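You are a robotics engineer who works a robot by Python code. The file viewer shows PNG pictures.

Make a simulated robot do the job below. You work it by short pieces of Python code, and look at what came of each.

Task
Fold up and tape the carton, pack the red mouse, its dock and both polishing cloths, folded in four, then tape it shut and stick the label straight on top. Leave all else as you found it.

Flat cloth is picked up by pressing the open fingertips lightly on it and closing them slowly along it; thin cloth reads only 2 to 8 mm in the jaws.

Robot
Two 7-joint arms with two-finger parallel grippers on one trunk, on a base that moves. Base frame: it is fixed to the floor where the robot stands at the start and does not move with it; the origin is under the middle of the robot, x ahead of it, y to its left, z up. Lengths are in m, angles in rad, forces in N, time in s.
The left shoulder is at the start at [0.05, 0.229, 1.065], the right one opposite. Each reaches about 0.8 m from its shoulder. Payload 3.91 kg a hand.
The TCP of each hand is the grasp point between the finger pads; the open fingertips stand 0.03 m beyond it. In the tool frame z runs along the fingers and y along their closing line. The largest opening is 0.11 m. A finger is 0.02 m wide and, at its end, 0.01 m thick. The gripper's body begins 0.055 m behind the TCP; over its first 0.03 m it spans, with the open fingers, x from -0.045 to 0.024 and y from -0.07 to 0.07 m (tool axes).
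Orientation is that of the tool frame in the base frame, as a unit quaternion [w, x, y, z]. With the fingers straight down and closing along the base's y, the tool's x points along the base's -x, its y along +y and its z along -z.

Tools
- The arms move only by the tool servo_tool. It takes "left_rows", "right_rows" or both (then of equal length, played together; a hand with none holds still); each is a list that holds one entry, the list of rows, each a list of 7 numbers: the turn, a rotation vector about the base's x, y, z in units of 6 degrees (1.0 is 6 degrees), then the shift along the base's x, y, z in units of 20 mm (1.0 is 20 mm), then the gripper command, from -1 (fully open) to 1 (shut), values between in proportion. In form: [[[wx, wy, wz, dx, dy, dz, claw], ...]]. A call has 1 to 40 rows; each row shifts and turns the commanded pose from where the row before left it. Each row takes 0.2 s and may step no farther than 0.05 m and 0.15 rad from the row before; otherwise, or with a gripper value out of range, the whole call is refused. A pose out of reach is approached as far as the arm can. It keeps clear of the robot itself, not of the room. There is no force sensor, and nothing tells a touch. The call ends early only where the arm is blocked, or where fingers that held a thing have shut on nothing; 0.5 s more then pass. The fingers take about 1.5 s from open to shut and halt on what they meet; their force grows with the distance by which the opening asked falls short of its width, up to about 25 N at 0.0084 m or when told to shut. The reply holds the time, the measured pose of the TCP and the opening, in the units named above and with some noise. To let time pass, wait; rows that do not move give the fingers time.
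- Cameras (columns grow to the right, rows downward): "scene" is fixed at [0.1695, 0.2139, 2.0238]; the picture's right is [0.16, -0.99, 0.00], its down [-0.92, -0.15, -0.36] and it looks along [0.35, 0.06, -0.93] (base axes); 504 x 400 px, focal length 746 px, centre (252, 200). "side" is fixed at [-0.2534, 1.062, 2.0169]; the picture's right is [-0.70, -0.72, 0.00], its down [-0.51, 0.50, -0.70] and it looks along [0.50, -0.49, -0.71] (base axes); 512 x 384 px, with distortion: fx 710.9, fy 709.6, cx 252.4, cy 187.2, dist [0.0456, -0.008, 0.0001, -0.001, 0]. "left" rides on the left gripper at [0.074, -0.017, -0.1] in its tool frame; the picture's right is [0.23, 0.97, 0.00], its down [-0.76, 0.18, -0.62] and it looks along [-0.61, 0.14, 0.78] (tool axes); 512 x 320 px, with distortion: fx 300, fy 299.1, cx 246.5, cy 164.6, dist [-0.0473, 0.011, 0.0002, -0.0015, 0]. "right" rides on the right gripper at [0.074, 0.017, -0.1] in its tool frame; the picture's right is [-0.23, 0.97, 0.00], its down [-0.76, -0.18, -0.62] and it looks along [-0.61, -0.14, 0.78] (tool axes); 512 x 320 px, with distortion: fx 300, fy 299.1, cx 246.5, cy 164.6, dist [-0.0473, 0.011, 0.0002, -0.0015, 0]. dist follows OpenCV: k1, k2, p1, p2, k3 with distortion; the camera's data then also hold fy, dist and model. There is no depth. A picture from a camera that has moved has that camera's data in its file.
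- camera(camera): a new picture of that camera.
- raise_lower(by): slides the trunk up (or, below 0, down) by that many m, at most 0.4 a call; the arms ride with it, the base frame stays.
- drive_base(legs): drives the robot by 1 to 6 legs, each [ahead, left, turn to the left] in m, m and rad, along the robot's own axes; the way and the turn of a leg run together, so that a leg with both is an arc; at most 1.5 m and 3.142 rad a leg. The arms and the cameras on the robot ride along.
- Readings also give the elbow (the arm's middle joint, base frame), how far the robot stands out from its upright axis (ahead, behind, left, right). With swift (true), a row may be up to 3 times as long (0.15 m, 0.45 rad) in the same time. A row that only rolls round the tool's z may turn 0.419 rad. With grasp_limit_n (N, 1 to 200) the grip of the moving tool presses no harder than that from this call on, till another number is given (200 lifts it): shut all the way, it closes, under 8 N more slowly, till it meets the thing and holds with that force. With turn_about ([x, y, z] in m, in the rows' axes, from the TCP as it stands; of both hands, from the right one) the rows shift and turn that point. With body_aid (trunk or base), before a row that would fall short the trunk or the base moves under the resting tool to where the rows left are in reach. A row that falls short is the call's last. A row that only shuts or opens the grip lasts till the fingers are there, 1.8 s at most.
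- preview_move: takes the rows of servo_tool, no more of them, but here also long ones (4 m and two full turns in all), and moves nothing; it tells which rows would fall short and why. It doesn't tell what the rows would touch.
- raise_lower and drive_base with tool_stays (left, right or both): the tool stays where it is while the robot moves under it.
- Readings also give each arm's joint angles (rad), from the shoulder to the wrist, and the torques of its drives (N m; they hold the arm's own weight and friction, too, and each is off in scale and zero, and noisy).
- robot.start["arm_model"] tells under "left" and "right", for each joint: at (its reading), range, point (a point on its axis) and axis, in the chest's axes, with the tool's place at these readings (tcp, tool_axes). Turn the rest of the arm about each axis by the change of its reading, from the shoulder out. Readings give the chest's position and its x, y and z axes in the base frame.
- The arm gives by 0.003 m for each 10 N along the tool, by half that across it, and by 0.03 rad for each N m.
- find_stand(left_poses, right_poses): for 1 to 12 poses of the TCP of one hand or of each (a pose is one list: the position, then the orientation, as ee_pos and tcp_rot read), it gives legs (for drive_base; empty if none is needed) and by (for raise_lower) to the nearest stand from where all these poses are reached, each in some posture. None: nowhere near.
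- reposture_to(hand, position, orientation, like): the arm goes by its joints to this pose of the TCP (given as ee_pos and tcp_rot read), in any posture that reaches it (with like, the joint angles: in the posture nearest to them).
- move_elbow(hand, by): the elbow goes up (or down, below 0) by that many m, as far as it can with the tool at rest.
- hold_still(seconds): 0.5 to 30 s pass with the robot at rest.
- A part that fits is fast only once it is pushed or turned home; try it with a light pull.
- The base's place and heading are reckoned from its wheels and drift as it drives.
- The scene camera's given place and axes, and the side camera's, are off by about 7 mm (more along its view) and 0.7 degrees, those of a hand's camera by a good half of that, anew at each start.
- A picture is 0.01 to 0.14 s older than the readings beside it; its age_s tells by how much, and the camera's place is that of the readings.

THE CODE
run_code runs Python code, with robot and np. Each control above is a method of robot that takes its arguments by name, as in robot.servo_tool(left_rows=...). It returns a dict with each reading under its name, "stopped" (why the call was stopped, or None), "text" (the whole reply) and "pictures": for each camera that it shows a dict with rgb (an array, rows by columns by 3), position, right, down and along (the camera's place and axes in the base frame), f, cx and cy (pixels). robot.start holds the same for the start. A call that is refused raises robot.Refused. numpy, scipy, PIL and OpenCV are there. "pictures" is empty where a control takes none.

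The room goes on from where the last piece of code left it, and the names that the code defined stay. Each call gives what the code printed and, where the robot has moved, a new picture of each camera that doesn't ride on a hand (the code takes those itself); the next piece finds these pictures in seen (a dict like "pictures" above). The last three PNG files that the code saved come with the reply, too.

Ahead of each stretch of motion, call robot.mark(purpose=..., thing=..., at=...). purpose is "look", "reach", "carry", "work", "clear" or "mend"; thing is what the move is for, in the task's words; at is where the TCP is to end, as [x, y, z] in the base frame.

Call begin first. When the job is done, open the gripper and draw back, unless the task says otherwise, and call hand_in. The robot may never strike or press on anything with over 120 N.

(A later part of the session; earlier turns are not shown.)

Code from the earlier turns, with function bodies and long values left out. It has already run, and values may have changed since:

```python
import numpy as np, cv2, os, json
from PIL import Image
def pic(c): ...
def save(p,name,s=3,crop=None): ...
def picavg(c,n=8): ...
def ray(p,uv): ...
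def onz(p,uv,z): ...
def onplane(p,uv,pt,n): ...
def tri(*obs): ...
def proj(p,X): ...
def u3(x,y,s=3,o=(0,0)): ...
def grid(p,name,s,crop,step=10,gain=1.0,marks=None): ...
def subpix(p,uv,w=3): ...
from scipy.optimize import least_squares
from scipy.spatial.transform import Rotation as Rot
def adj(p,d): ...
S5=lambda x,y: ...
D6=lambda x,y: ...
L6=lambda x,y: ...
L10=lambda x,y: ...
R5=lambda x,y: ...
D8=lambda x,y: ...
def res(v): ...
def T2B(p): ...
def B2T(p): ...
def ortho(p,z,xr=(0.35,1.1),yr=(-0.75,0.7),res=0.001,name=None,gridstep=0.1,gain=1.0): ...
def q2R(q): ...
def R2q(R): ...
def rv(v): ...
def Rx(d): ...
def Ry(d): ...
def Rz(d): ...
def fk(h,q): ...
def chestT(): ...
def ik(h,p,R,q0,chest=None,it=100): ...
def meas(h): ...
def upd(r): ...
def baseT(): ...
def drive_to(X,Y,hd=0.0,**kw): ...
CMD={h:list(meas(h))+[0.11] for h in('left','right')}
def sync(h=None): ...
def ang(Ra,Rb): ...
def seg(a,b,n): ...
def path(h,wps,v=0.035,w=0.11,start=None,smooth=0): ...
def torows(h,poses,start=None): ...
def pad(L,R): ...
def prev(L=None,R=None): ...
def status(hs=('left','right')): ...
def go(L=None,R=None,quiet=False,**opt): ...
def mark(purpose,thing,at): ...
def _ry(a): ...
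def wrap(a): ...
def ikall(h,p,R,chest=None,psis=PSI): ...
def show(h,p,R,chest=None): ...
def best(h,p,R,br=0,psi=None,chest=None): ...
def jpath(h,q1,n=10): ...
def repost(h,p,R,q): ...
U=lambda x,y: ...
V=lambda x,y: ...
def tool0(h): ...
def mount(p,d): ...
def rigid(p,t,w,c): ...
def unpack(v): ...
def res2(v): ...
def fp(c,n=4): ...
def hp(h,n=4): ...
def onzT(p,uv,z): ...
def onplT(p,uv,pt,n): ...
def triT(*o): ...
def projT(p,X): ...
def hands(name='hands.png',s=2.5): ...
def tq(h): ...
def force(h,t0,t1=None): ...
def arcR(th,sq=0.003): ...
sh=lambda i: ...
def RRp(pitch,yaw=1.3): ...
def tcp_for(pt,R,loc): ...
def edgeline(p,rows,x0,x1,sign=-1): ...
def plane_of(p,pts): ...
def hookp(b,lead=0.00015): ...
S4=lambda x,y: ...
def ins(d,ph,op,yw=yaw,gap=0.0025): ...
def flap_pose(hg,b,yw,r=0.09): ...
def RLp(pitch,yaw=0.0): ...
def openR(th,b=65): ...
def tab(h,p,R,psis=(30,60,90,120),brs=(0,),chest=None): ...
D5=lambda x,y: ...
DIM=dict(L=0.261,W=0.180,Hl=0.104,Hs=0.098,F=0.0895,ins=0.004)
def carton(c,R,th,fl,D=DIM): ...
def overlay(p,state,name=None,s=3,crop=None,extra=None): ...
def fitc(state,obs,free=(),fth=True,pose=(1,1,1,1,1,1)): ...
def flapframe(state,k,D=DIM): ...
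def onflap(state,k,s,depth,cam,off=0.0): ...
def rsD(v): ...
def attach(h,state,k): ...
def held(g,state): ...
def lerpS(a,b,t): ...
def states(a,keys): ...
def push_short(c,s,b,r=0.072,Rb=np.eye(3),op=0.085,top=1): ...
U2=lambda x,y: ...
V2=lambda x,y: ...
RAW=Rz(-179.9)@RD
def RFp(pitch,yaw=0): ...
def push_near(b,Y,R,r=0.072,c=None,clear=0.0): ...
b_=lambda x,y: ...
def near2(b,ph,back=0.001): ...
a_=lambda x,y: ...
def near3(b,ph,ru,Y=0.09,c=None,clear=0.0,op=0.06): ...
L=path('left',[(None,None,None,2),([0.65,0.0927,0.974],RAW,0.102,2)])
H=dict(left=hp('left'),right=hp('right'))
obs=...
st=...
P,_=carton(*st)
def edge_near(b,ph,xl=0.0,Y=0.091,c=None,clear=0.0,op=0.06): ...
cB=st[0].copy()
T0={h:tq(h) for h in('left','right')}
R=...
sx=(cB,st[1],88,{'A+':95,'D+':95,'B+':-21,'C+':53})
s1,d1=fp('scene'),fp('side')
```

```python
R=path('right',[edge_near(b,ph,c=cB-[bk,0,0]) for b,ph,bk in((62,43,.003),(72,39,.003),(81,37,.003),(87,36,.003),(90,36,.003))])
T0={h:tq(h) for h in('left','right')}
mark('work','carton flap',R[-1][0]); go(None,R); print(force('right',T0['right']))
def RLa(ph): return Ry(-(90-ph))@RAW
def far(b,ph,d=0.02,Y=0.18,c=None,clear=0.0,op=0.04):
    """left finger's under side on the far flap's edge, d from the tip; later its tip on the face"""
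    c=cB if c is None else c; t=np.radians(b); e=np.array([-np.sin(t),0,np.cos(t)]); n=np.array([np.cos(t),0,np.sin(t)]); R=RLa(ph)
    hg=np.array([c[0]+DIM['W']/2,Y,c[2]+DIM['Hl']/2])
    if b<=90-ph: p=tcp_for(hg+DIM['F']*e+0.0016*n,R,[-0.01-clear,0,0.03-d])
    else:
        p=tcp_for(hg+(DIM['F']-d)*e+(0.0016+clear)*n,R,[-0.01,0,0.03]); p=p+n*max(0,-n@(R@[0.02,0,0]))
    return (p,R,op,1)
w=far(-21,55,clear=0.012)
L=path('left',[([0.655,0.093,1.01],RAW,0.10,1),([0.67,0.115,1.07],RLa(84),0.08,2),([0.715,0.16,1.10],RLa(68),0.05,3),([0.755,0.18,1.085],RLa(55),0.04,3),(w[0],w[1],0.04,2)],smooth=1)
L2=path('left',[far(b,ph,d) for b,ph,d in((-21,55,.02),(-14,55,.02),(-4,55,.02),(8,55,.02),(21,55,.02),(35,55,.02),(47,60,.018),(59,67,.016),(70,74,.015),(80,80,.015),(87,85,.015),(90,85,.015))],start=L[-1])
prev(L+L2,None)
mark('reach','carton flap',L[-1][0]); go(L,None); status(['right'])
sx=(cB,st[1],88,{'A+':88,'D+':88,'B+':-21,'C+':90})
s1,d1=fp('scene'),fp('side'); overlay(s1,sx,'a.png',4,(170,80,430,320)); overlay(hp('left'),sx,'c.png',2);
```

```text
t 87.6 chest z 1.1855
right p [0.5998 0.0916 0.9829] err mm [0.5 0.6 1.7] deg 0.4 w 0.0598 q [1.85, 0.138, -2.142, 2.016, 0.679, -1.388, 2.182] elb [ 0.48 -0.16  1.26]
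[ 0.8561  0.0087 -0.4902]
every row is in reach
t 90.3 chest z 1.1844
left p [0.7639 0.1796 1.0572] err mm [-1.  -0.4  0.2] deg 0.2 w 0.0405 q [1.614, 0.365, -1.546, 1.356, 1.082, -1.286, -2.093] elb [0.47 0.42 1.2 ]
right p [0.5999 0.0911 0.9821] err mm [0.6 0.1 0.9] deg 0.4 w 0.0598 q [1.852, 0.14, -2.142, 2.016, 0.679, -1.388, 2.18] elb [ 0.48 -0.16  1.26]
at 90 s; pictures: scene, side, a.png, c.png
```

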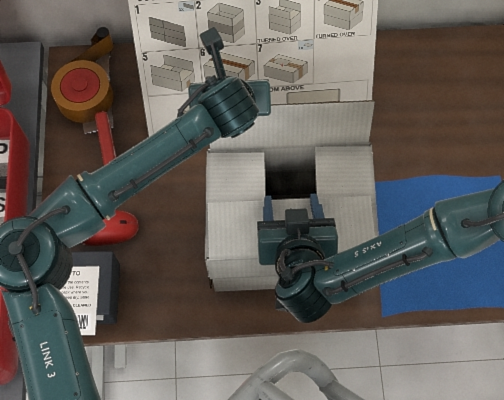

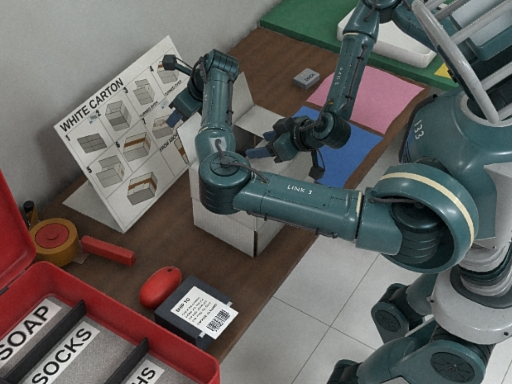

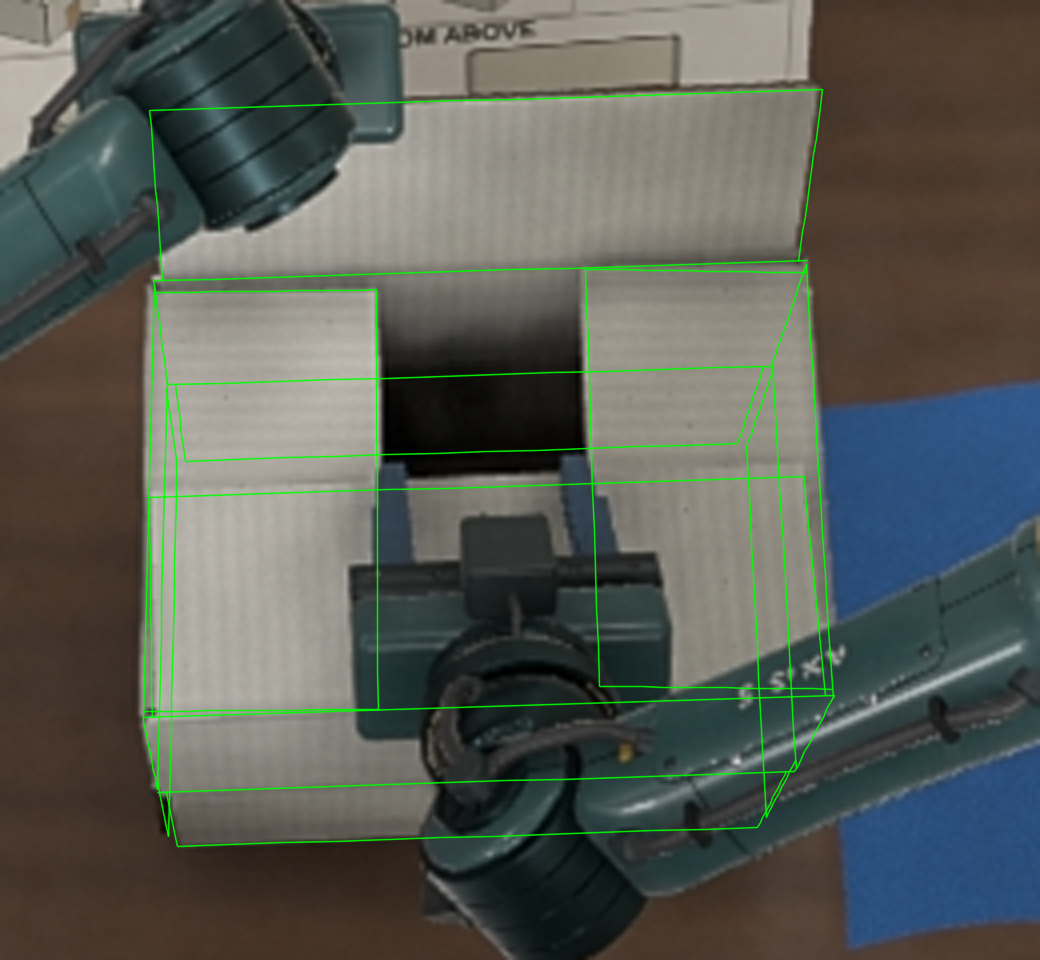

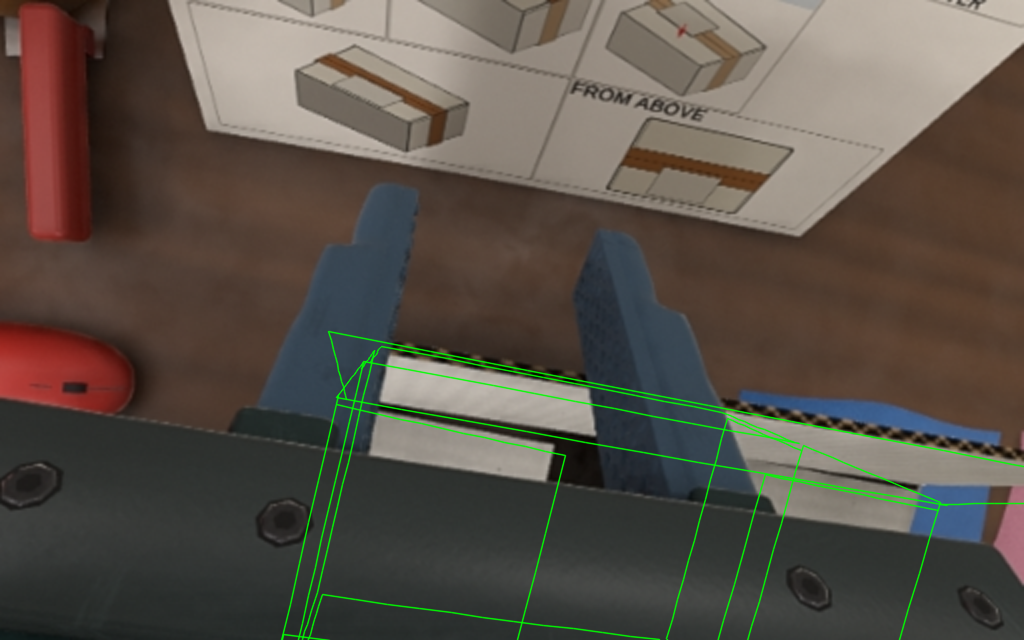

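```python
status()
print(len(L2))
for e in L2: print(np.round(e[0],4), np.round(e[1][:,2],3), e[2])
import inspect
s1=fp('scene'); s2=fp('side')
save(s1,'a.png',2); save(s2,'b.png',2)
```

```text
left p [0.7639 0.1796 1.0572] err mm [-1.  -0.4  0.2] deg 0.2 w 0.0405 q [1.614, 0.365, -1.546, 1.356, 1.082, -1.286, -2.093] elb [0.47 0.42 1.2 ]
right p [0.5999 0.0911 0.9821] err mm [0.6 0.1 0.9] deg 0.4 w 0.0598 q [1.852, 0.14, -2.142, 2.016, 0.679, -1.388, 2.18] elb [ 0.48 -0.16  1.26]
12
[0.7551 0.18   1.0502] [ 0.574  0.    -0.819] 0.04
[0.7448 0.18   1.0536] [ 0.574  0.    -0.819] 0.04
[0.7296 0.18   1.0563] [ 0.574  0.    -0.819] 0.04
[0.711 0.18  1.056] [ 0.574  0.    -0.819] 0.04
[0.6914 0.18   1.0513] [ 0.574  0.    -0.819] 0.04
[0.6721 0.18   1.0415] [ 0.574  0.    -0.819] 0.04
[0.6623 0.18   1.0343] [ 0.5    0.    -0.866] 0.04
[0.6552 0.18   1.0243] [ 0.391  0.    -0.921] 0.04
[0.6518 0.18   1.0122] [ 0.276  0.    -0.961] 0.04
[0.6515 0.18   0.9996] [ 0.174 -0.    -0.985] 0.04
[0.653  0.18   0.9901] [ 0.087  0.    -0.996] 0.04
[0.6529 0.18   0.9863] [ 0.087  0.    -0.996] 0.04
at 90 s; pictures: a.png, b.png
```

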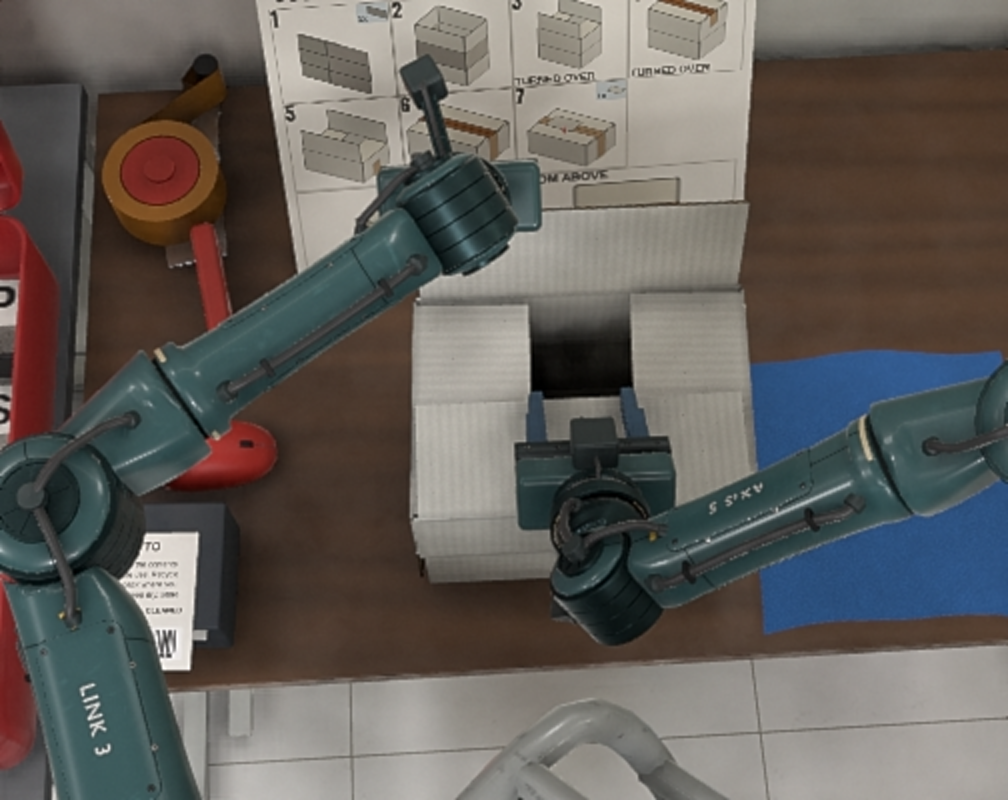

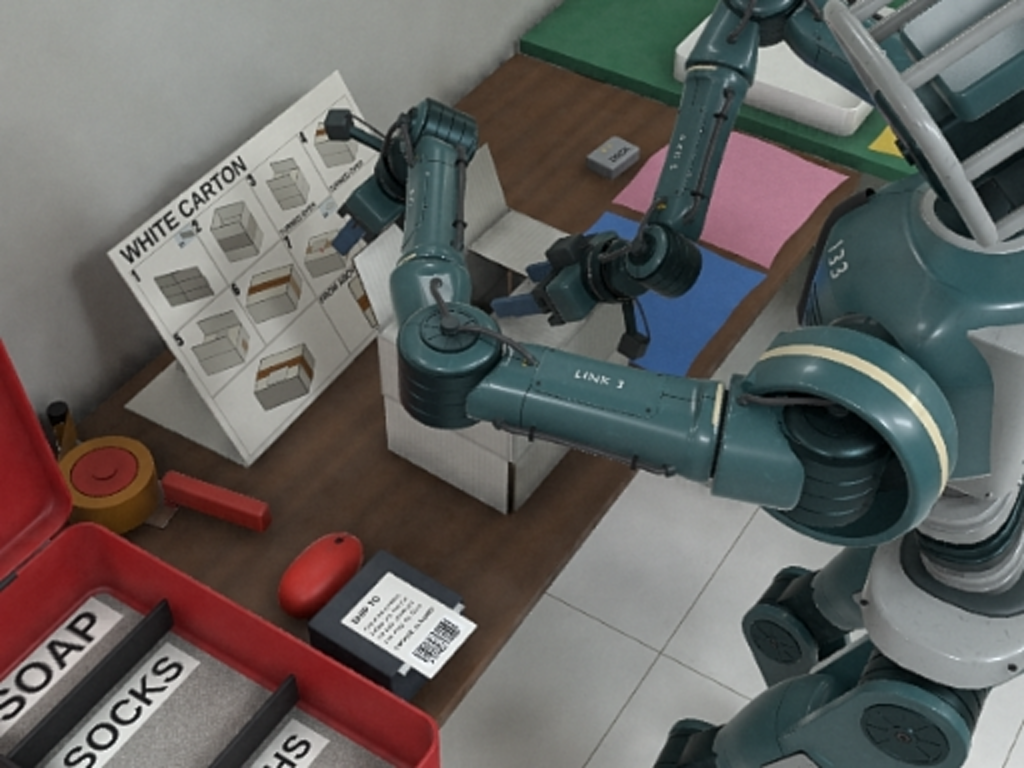

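```python
mark('work','carton flap',L2[-1][0])
go(L2[:6],None)
s1=fp('scene'); s2=fp('side')
save(s1,'a.png',3,crop=(170,60,420,320)); save(s2,'b.png',3,crop=(140,40,380,280)); hands()
```

```text
t 91.9 chest z 1.1853
left p [0.6705 0.1797 1.0458] err mm [-1.6 -0.3  4.3] deg 0.8 w 0.0405 q [1.614, 0.518, -1.576, 1.801, 1.019, -1.398, -1.813] elb [0.45 0.46 1.2 ]
at 92 s; pictures: scene, side, a.png, b.png, hands.png
```

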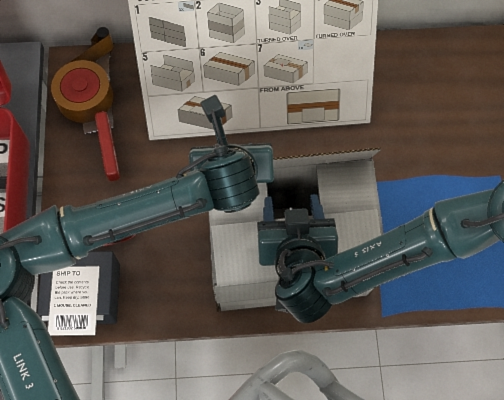

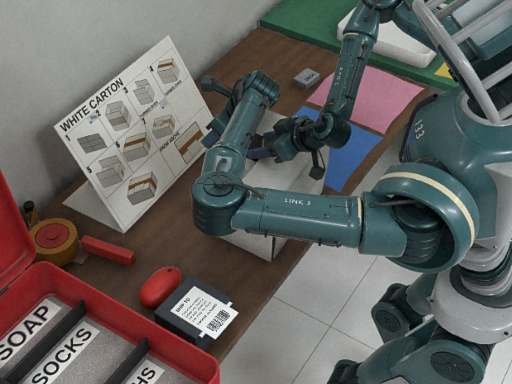

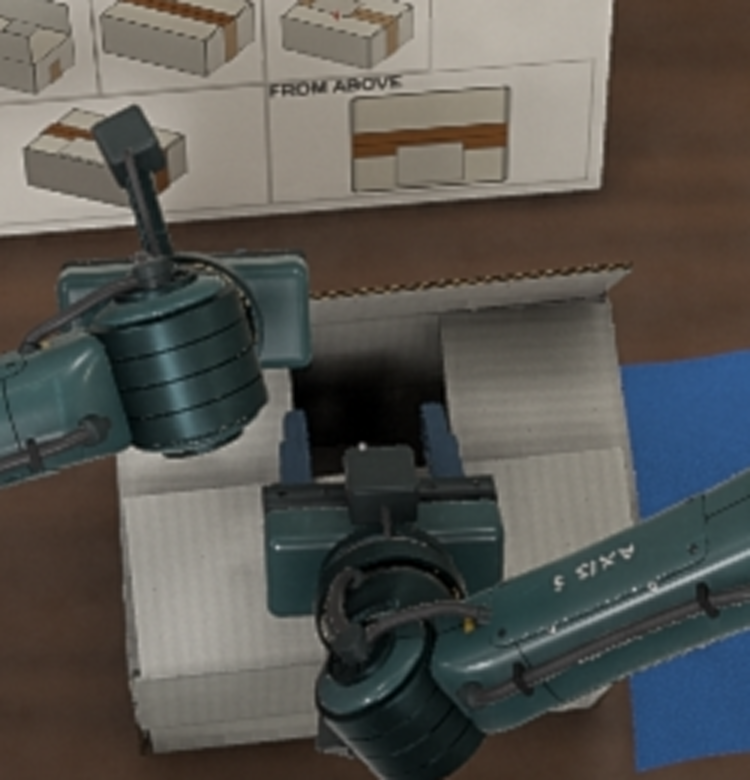

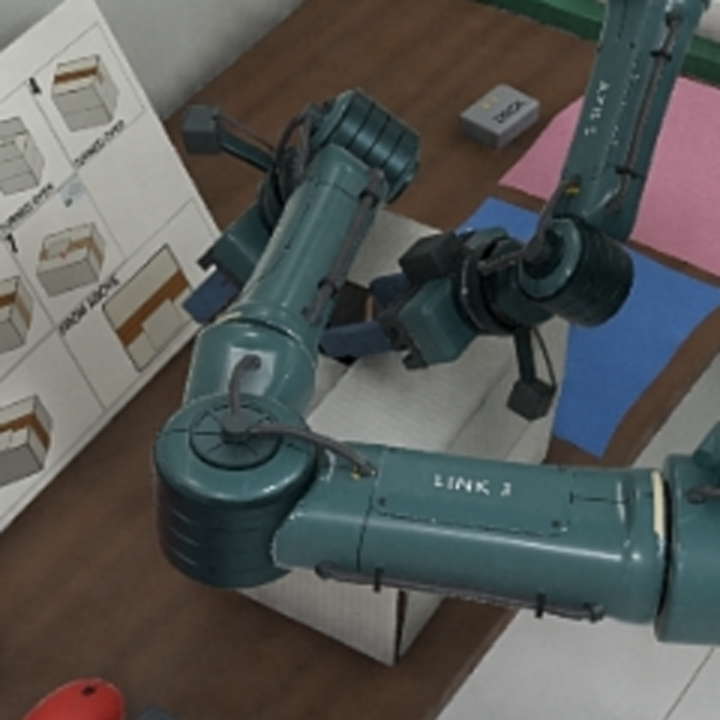

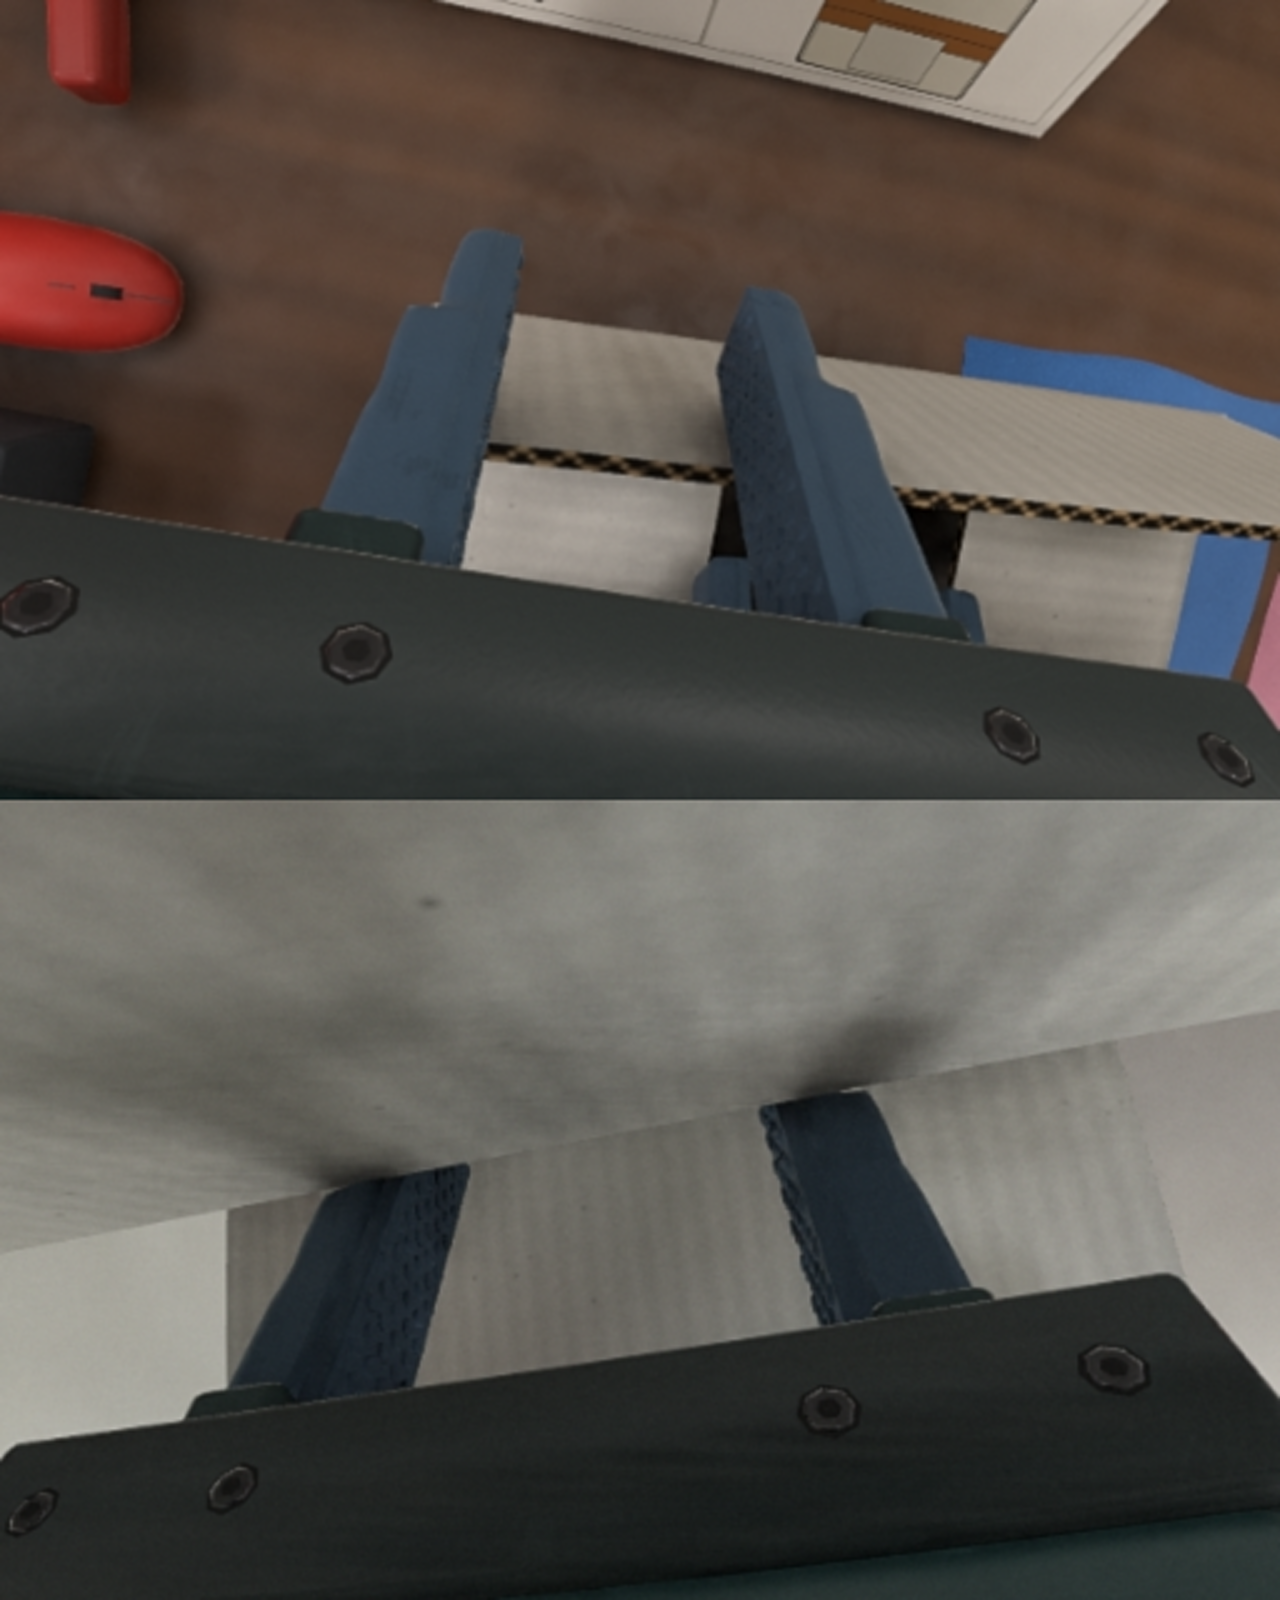

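```python
print(st)
s1=picavg('scene') if False else fp('scene'); s2=fp('side')
save(s1,'a.png',5,crop=(195,130,395,330)); save(s2,'b.png',5,crop=(180,90,350,280))
```

```text
(array([0.6286, 0.0928, 0.9014]), array([[ 0.9999,  0.0153,  0.    ],
       [-0.0153,  0.9999,  0.    ],
       [ 0.    ,  0.    ,  1.    ]]), np.float64(88.13611718227918), {'A+': 95, 'D+': 95, 'B+': np.float64(-21.522363602022953), 'C+': np.float64(5.999499038921619)})
at 92 s; pictures: a.png, b.png
```

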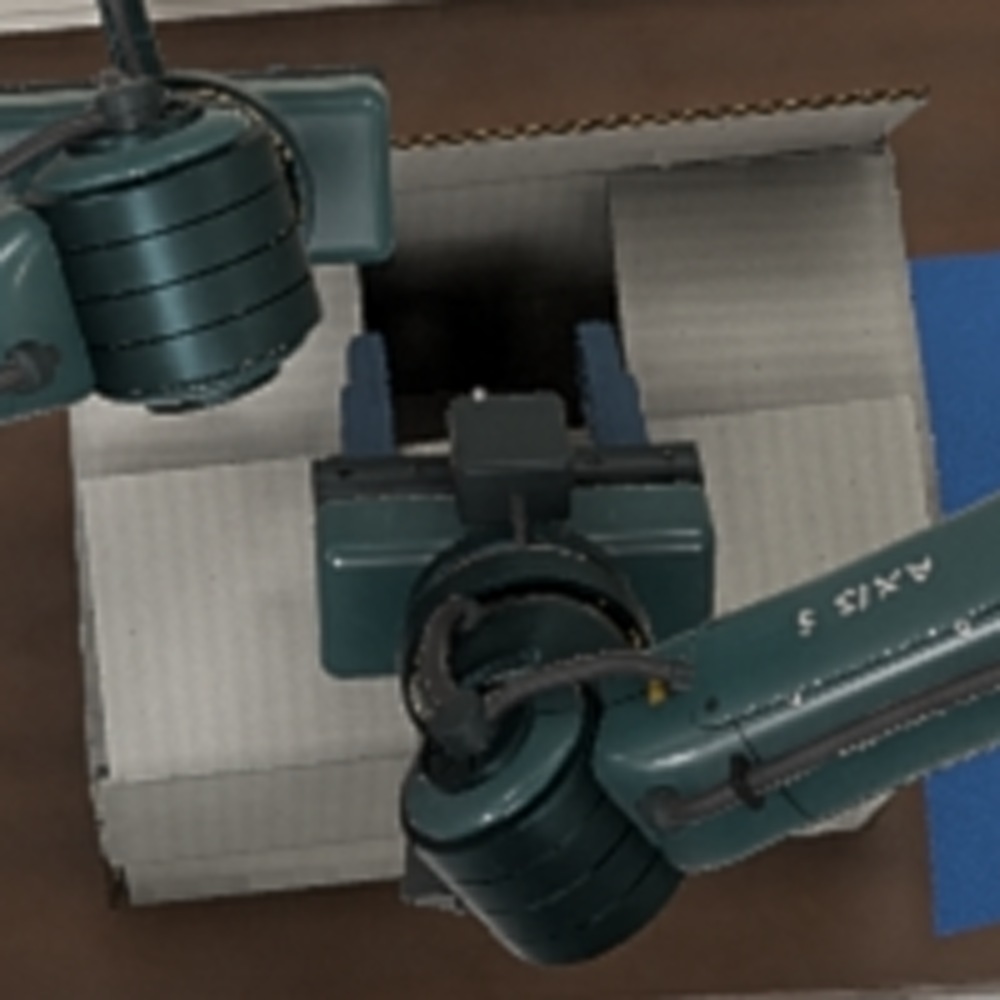

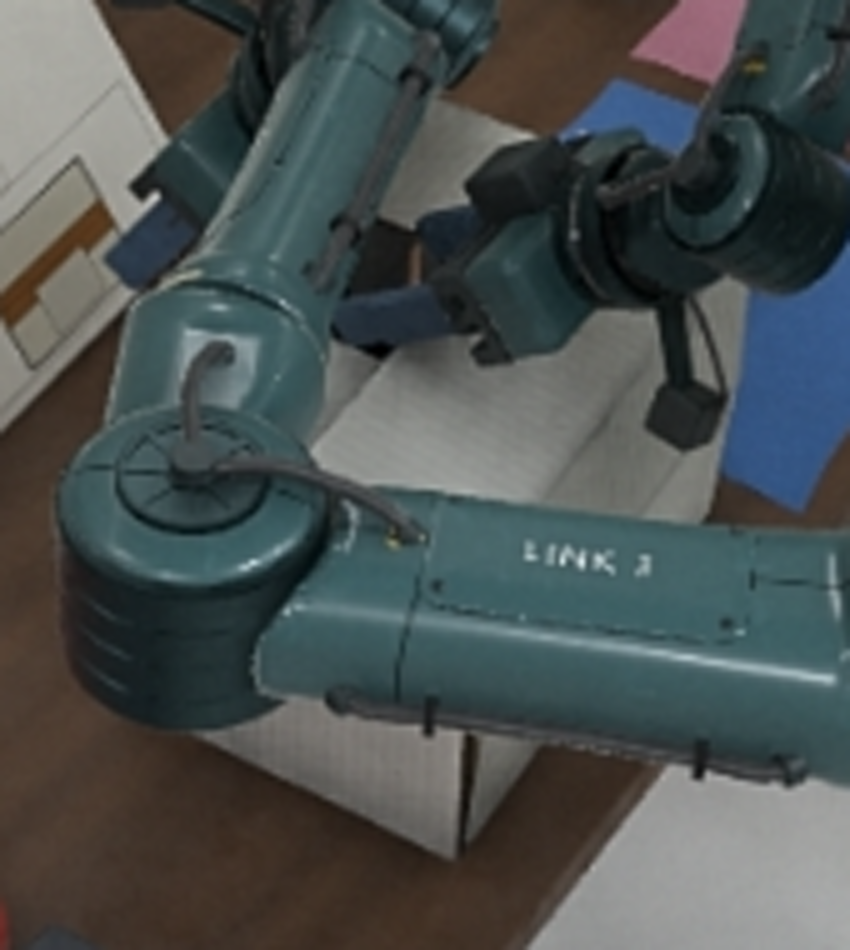

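```python
a=lambda x,y:u3(x,y,5,(195,130)); b=lambda x,y:u3(x,y,5,(180,90))
hl=hp('left'); hr=hp('right')
obs=[(s1,'B+Dt',a(928,95)),(s1,'B+Dh',a(885,145)),(s1,'C+At',a(80,480)),(s1,'C+Ah',a(105,787)),(s1,'C+Dt',a(912,395)),(s1,'C-At',a(130,905)),(s1,'D+Bt',a(610,180)),
(s2,'C-At',b(456,862)),(hl,'B+Dh',U(1225,415)),(hr,'B+At',V(228,1210)) ]
st1=fitc((cB,st[1],88,{'A+':92,'D+':92,'B+':10,'C+':80}),obs[:-1],free=('B+','C+','D+'))
ims=[overlay(s1,st1,None,4,(195,130,395,330)),overlay(s2,st1,None,4,(160,80,360,280))]
Image.fromarray(np.hstack(ims)).save('a.png')
Image.fromarray(np.vstack([overlay(hl,st1,None,2),overlay(hr,st1,None,2)])).save('b.png')
```

```text
c [0.6022 0.0867 0.89  ] rot [ 0.1 -1.6  3.5] th 86.9 {'A+': 92, 'D+': np.float64(97.8), 'B+': np.float64(14.9), 'C+': np.float64(70.7)} res [1.  2.2 0.7 2.2 0.3 0.3 0.1 1.7 0.7]
at 92 s; pictures: a.png, b.png
```

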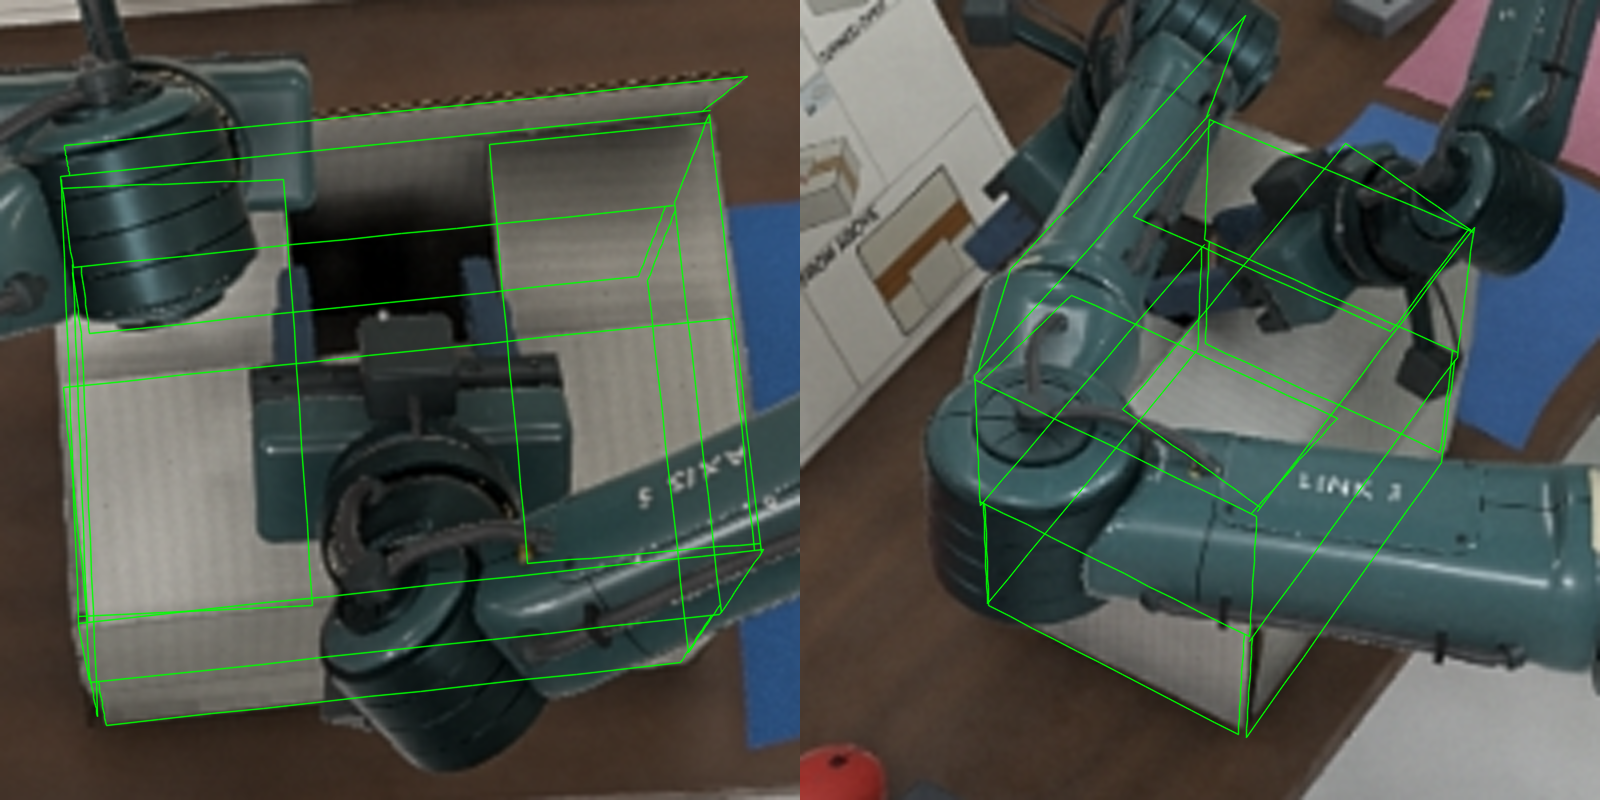

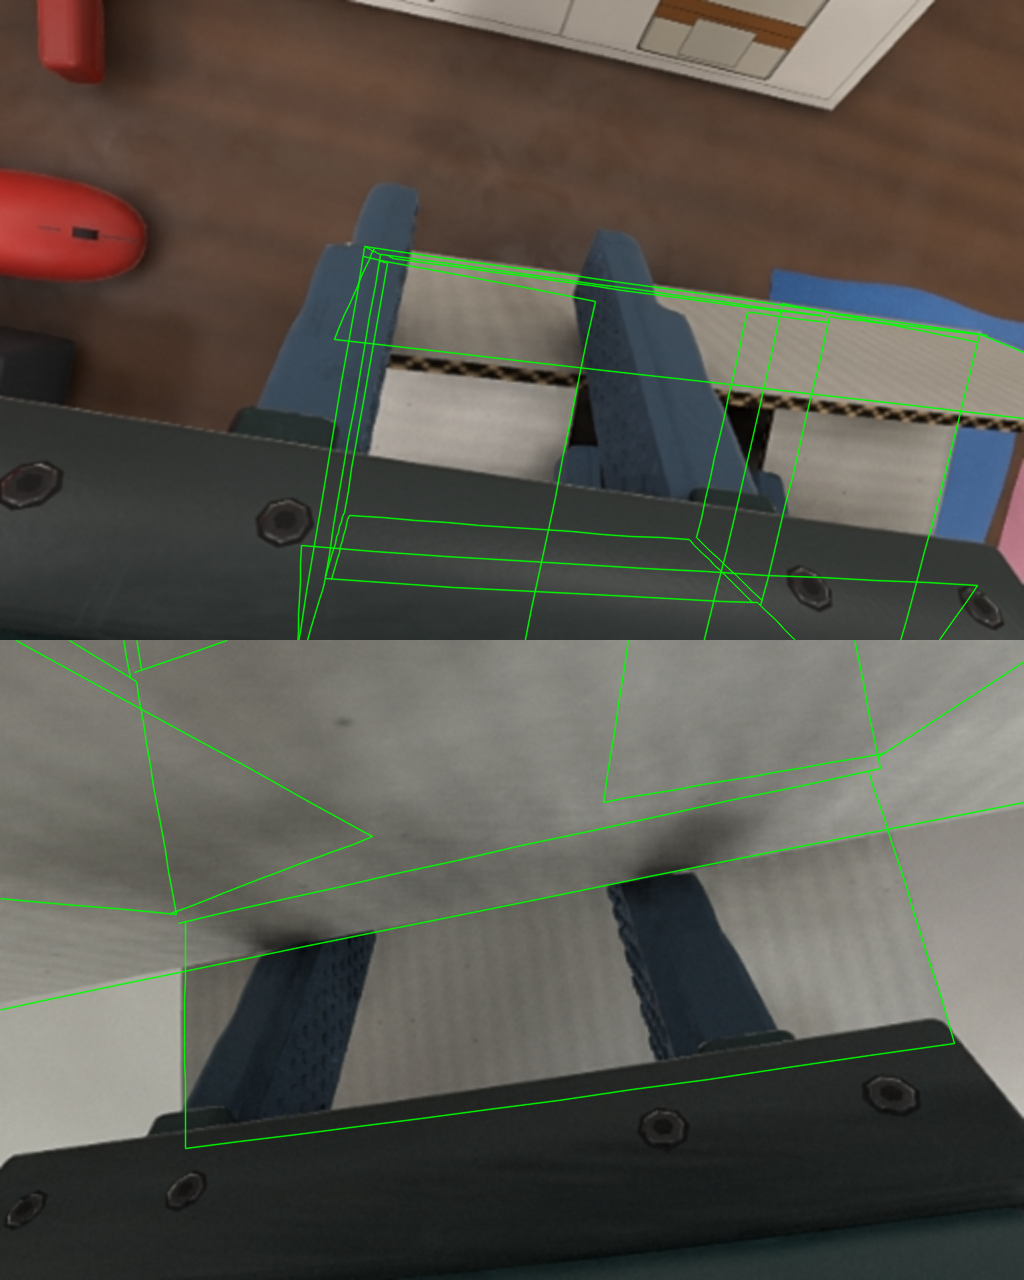

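```python
def fitc2(state,obs,lines=(),free=(),fth=True,pose=(1,1,1,1,1,1),reg=0.5):
    c,R,th,fl=state; pose=np.array(pose,float)
    def mk(v):
        f=dict(fl); f.update({k:fl.get(k,0)+v[7+i]*57.3 for i,k in enumerate(free)})
        return (np.array(c)+v[:3]*pose[:3],rv(v[3:6]*pose[3:])@R,th+v[6]*57.3*fth,f)
    def ld(p,A,B,uv):
        # distance of the pixel from the projected edge (by the plane through the camera)
        o=B2T(p['position']); n=np.cross(A-o,B-o); n/=np.linalg.norm(n)
        d=onzT(p,uv,o[2]-1.0)-o; d/=np.linalg.norm(d)
        return (n@d)*p['f']
    def rs(v):
        P,_=carton(*mk(v))
        return np.r_[np.concatenate([projT(p,P[k])[0]-uv for p,k,uv in obs]) if obs else [],[ld(p,P[k1],P[k2],uv) for p,k1,k2,uv in lines],v*reg]
    r=least_squares(rs,np.zeros(7+len(free)),loss='soft_l1',f_scale=2.0); s=mk(r.x)
    n=2*len(obs)
    print('c',np.round(s[0],4),'rot',np.round(Rot.from_matrix(s[1]).as_euler('xyz',degrees=True),1),'th %.1f'%s[2],{k:round(float(v),1) for k,v in s[3].items()},'res',np.round(np.linalg.norm(r.fun[:n].reshape(-1,2),axis=1),1),'lines',np.round(r.fun[n:n+len(lines)],1))
    return s
lines=[(hl,'B+At','B+Dt',U(490,450)),(hl,'B+At','B+Dt',U(1270,531)),(hl,'B+Ah','B+Dh',U(520,314)),(hl,'B+Ah','B+Dh',U(960,378)),
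(hr,'C+At','C+Dt',V(10,1250)),(hr,'C+At','C+Dt',V(1270,1012)),(hr,'B+Ah','B+At',V(228,1300)),(hr,'B+Dh','B+Dt',V(1150,1150)),(hl,'A+Bt','A+Ct',U(718,500)),(hl,'D+Bt','D+Ct',U(965,530))]
st2=fitc2(st1,obs[:-1],lines,free=('B+','C+','D+','A+','C-'))
P,_=carton(*st2)
for k in('B+Ah','B+Dh','C+Ah','C+Dh','B+At','B+Dt','C+At','C+Dt','C-At','C-Dt','B-At'): print(k,np.round(P[k],4))
ims=[overlay(s1,st2,None,4,(195,130,395,330)),overlay(s2,st2,None,4,(160,80,360,280))]
Image.fromarray(np.hstack(ims)).save('a.png')
Image.fromarray(np.vstack([overlay(hl,st2,None,2),overlay(hr,st2,None,2)])).save('b.png')
```

```text
c [0.6017 0.0871 0.8929] rot [ 0.8 -1.2  3.7] th 87.2 {'A+': 92.9, 'D+': 91.4, 'B+': 16.8, 'C+': 72.9, 'C-': 0.8} res [1.9 2.6 0.4 3.  0.4 0.6 2.5 0.8 0.3] lines [   0.4   -0.3   -1.3    0.     0.3   -0.2 -268.7  267.2    0.    -0.6]
B+Ah [0.6832 0.2147 0.9489]
B+Dh [ 0.6996 -0.0391  0.9454]
C+Ah [0.5017 0.2118 0.9453]
C+Dh [ 0.5181 -0.042   0.9419]
B+At [0.6559 0.2118 1.0333]
B+Dt [ 0.6722 -0.042   1.0299]
C+At [0.5859 0.2169 0.9731]
C+Dt [ 0.6023 -0.037   0.9697]
C-At [0.5068 0.2148 0.7516]
C-Dt [ 0.5232 -0.0391  0.7481]
B-At [0.687  0.2176 0.7551]
at 92 s; pictures: a.png, b.png
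```

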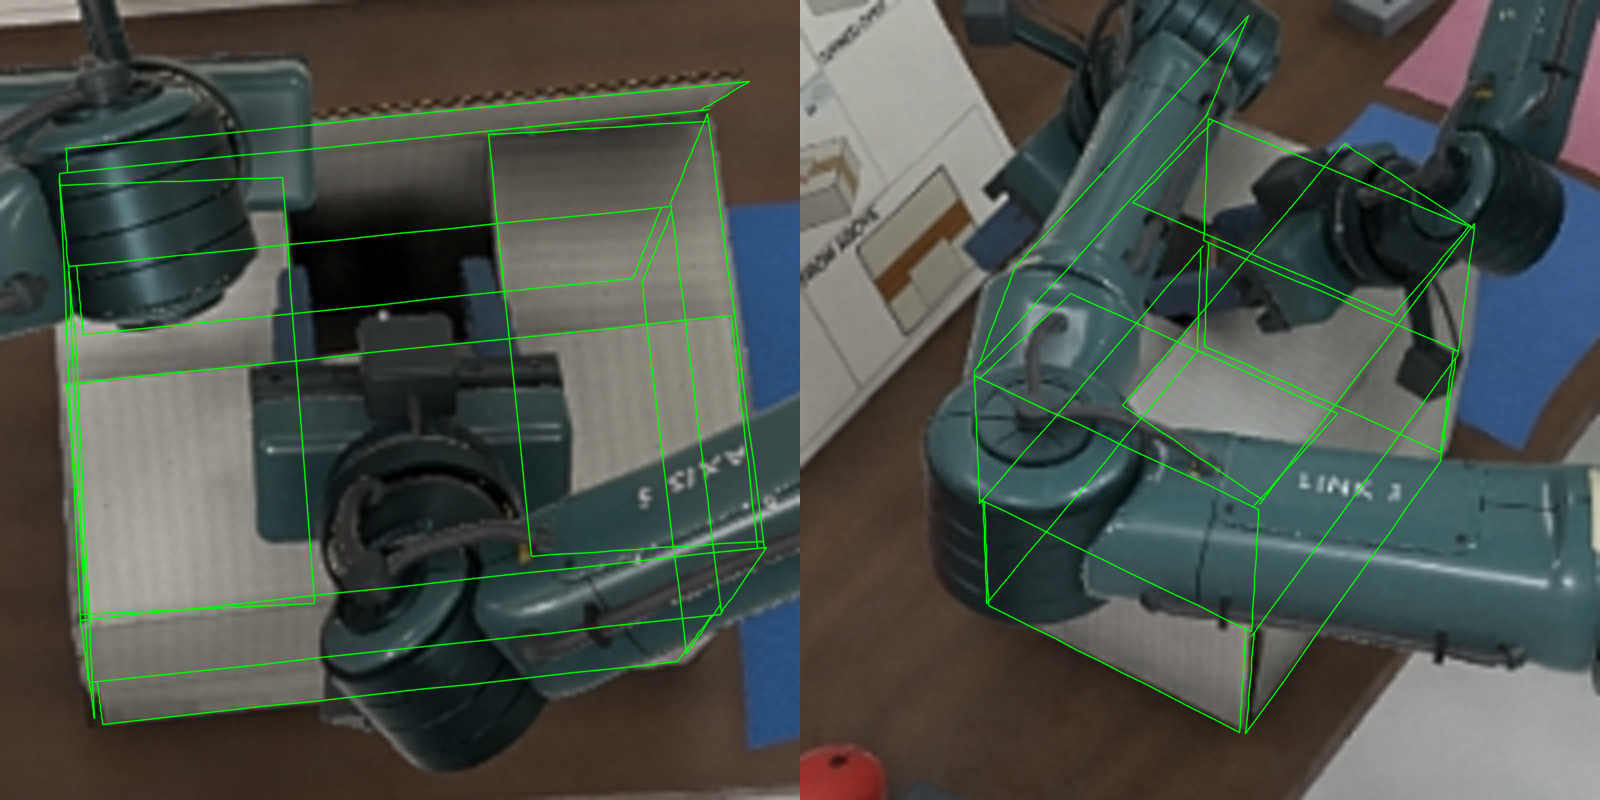

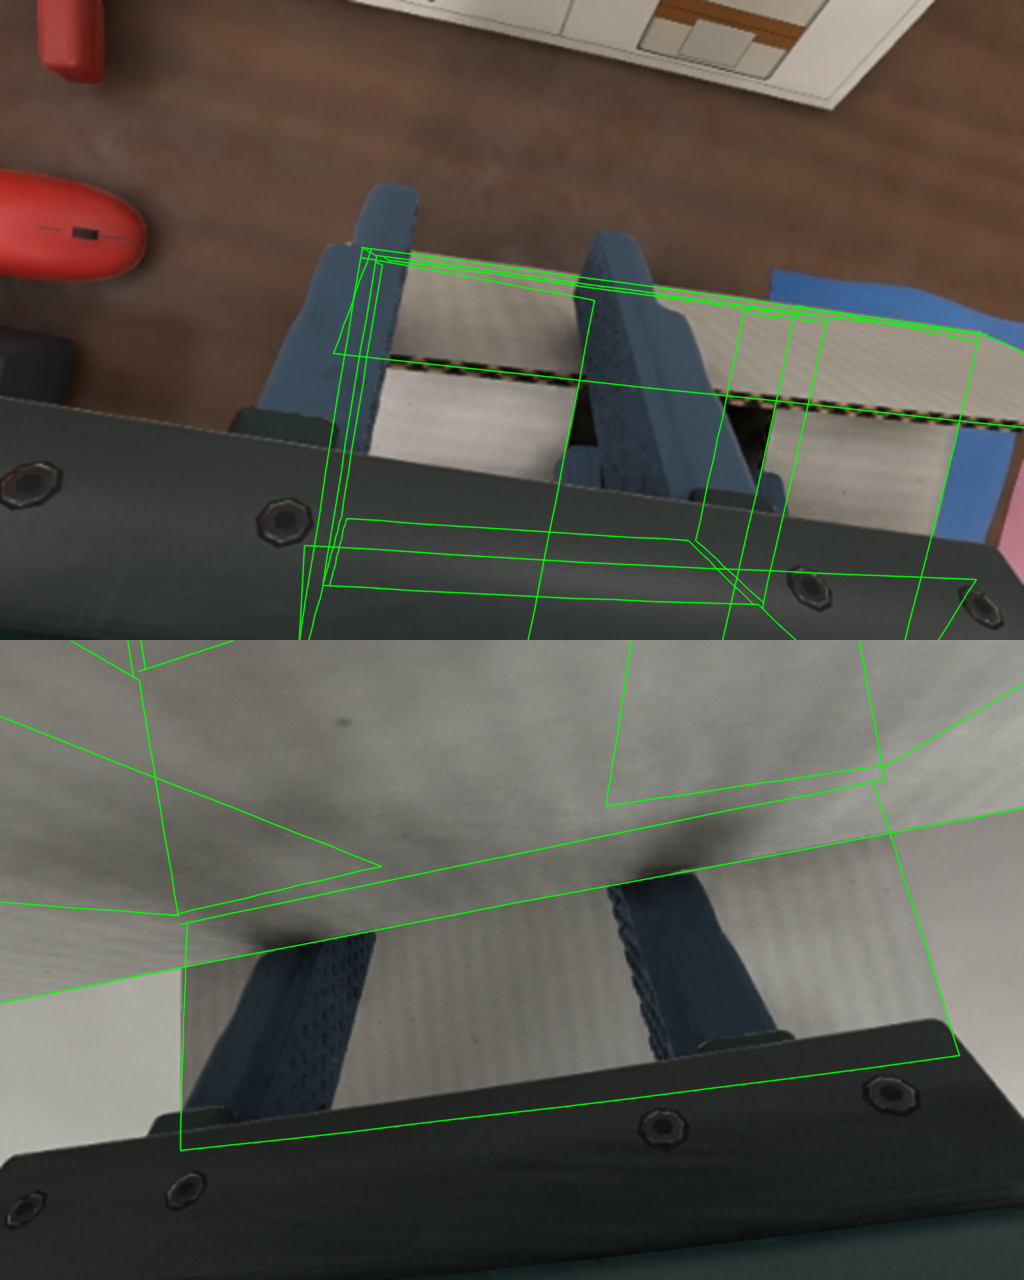

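```python
lines[6]=(hr,'B+Dh','B+Dt',V(228,1300)); lines[7]=(hr,'B+Ah','B+At',V(1150,1150))
st2=fitc2(st1,obs[:-1],lines,free=('B+','C+','D+','A+','C-'))
st3=fitc2((np.array([0.6,0.087,0.9014]),Rz(3.5),87,st2[3]),obs[:-1],lines,free=('B+','C+','D+','A+','C-'),pose=(1,1,0,0,0,1))
for s in(st2,st3):
  P,_=carton(*s)
  for k in('B+Ah','B+Dh','C+Ah','C+Dh','B+At','B+Dt','C+At','C+Dt','C-At','C-Dt','B-At'): print(k,np.round(P[k],4))
print(triT((s1,a(130,905)),(s2,b(456,862))))
print(triT((s1,a(885,145)),(hl,U(1225,415))))
print(onzT(s1,a(130,905),0.76),onzT(s2,b(456,862),0.76))
print(DIM)
```

```text
c [0.6011 0.0873 0.8932] rot [ 0.7 -1.   3.7] th 87.3 {'A+': 92.5, 'D+': 91.2, 'B+': 16.8, 'C+': 73.1, 'C-': 1.5} res [1.7 2.7 0.2 2.8 0.3 0.6 2.3 0.7 0.6] lines [ 0.4 -0.3 -1.8 -0.4  0.4 -0.3 -0.3  0.4  0.  -0.6]
c [0.5994 0.0876 0.9014] rot [0.  0.  3.3] th 87.7 {'A+': 94.6, 'D+': 96.0, 'B+': 17.3, 'C+': 78.4, 'C-': 2.3} res [1.1 3.2 1.4 4.  1.  0.3 1.3 2.  8.6] lines [ 0.7 -2.3 -1.3 -1.1  3.5 -1.9 -2.6 -0.4  0.  -0.5]
B+Ah [0.6828 0.2151 0.9487]
B+Dh [ 0.6992 -0.0388  0.9455]
C+Ah [0.5014 0.2119 0.9458]
C+Dh [ 0.5177 -0.042   0.9426]
B+At [0.6558 0.2122 1.0333]
B+Dt [ 0.6722 -0.0416  1.0301]
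C+At [0.5857 0.217  0.9731]
C+Dt [ 0.6021 -0.0368  0.9699]
C-At [0.5067 0.2147 0.7521]
C-Dt [ 0.5231 -0.0392  0.7489]
B-At [0.6859 0.2177 0.755 ]
B+Ah [0.6829 0.216  0.9539]
B+Dh [ 0.6974 -0.038   0.9539]
C+Ah [0.5014 0.2131 0.9539]
C+Dh [ 0.5159 -0.0409  0.9539]
B+At [0.6566 0.2145 1.0387]
B+Dt [ 0.6711 -0.0395  1.0387]
C+At [0.5883 0.2181 0.9718]
C+Dt [ 0.6027 -0.0359  0.9718]
C-At [0.5049 0.2133 0.7602]
C-Dt [ 0.5194 -0.0407  0.7602]
B-At [0.6829 0.216  0.7601]
(array([0.5066, 0.214 , 0.7535]), array([0.0007, 0.0007]))
(array([ 0.6995, -0.0433,  0.9407]), array([0.001, 0.001]))
[0.5044 0.2136 0.76  ] [0.5046 0.2186 0.76  ]
{'L': 0.2614, 'W': 0.1815, 'Hl': 0.105, 'Hs': 0.0975, 'F': 0.0888, 'ins': 0.0035}
at 92 s; pictures: none, as the robot has not moved
```

```python
cB=np.array([0.5998,0.0875,0.9014]); yawB=3.4
def inbox(wp,c=None,yaw=None):
    c=cB if c is None else c; Rb=Rz(yawB if yaw is None else yaw)
    return (c+Rb@(wp[0]-c),Rb@wp[1])+tuple(wp[2:])
pr=inbox((np.array([cB[0]-0.031,0.089,0.9795]),RFp(36),0.06,4))
print(pr[0])
wl=[]
for bb,dd,pre in((24,0.029,0.0035),(31,0.029,0.003),(38,0.030,0.002),(46,0.031,0.0)):
    w=far(bb,55,dd,Y=0.177,c=cB); w=(w[0]-[0,0,pre],)+w[1:]; wl.append(inbox(w)); print(np.round(wl[-1][0],4))
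print(CMD['left'][0])
R1=path('right',[pr]); L1=[tuple(CMD['left'])]*3+path('left',wl)
print(prev(L1,R1))
```

```text
[0.5688 0.0872 0.9795]
[0.6581 0.1806 1.0387]
[0.6484 0.1801 1.0344]
[0.6412 0.1796 1.0295]
[0.6357 0.1793 1.0255]
[0.6721 0.18   1.0415]
every row is in reach
None
at 92 s; pictures: scene, side
```

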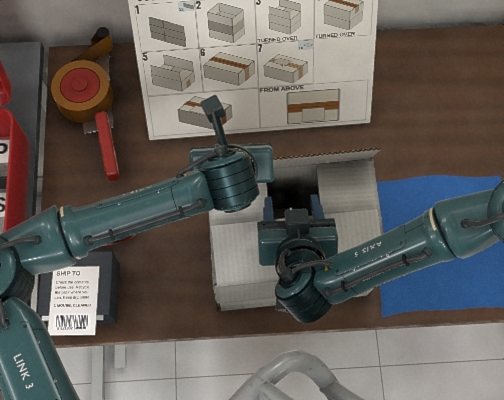

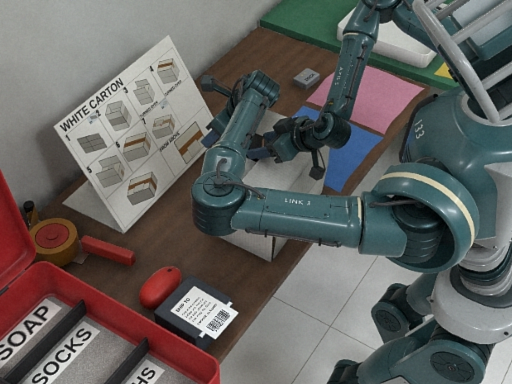

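```python
mark('work','carton flap',wl[2][0])
L1=[tuple(CMD['left'])]*3+path('left',wl[:3])
go(L1,R1)
s1=fp('scene'); s2=fp('side'); hl=hp('left'); hr=hp('right')
stx=(cB,Rz(yawB),87.7,{'A+':95,'D+':95,'B+':38,'C+':90})
ims=[overlay(s1,stx,None,4,(195,130,395,330)),overlay(s2,stx,None,4,(160,80,360,280))]
Image.fromarray(np.hstack(ims)).save('a.png')
Image.fromarray(np.vstack([overlay(hl,stx,None,2),overlay(hr,stx,None,2)])).save('b.png')
```

```text
t 93.6 chest z 1.1849
left p [0.6399 0.1797 1.0298] err mm [-1.3  0.1  0.3] deg 0.4 w 0.0407 q [1.595, 0.524, -1.595, 1.906, 0.984, -1.477, -1.669] elb [0.45 0.46 1.19]
right p [0.568  0.0873 0.9799] err mm [-0.7  0.1  0.4] deg 0.4 w 0.0598 q [1.862, 0.15, -2.159, 2.136, 0.634, -1.421, 2.224] elb [ 0.48 -0.16  1.26]
at 94 s; pictures: scene, side, a.png, b.png
```

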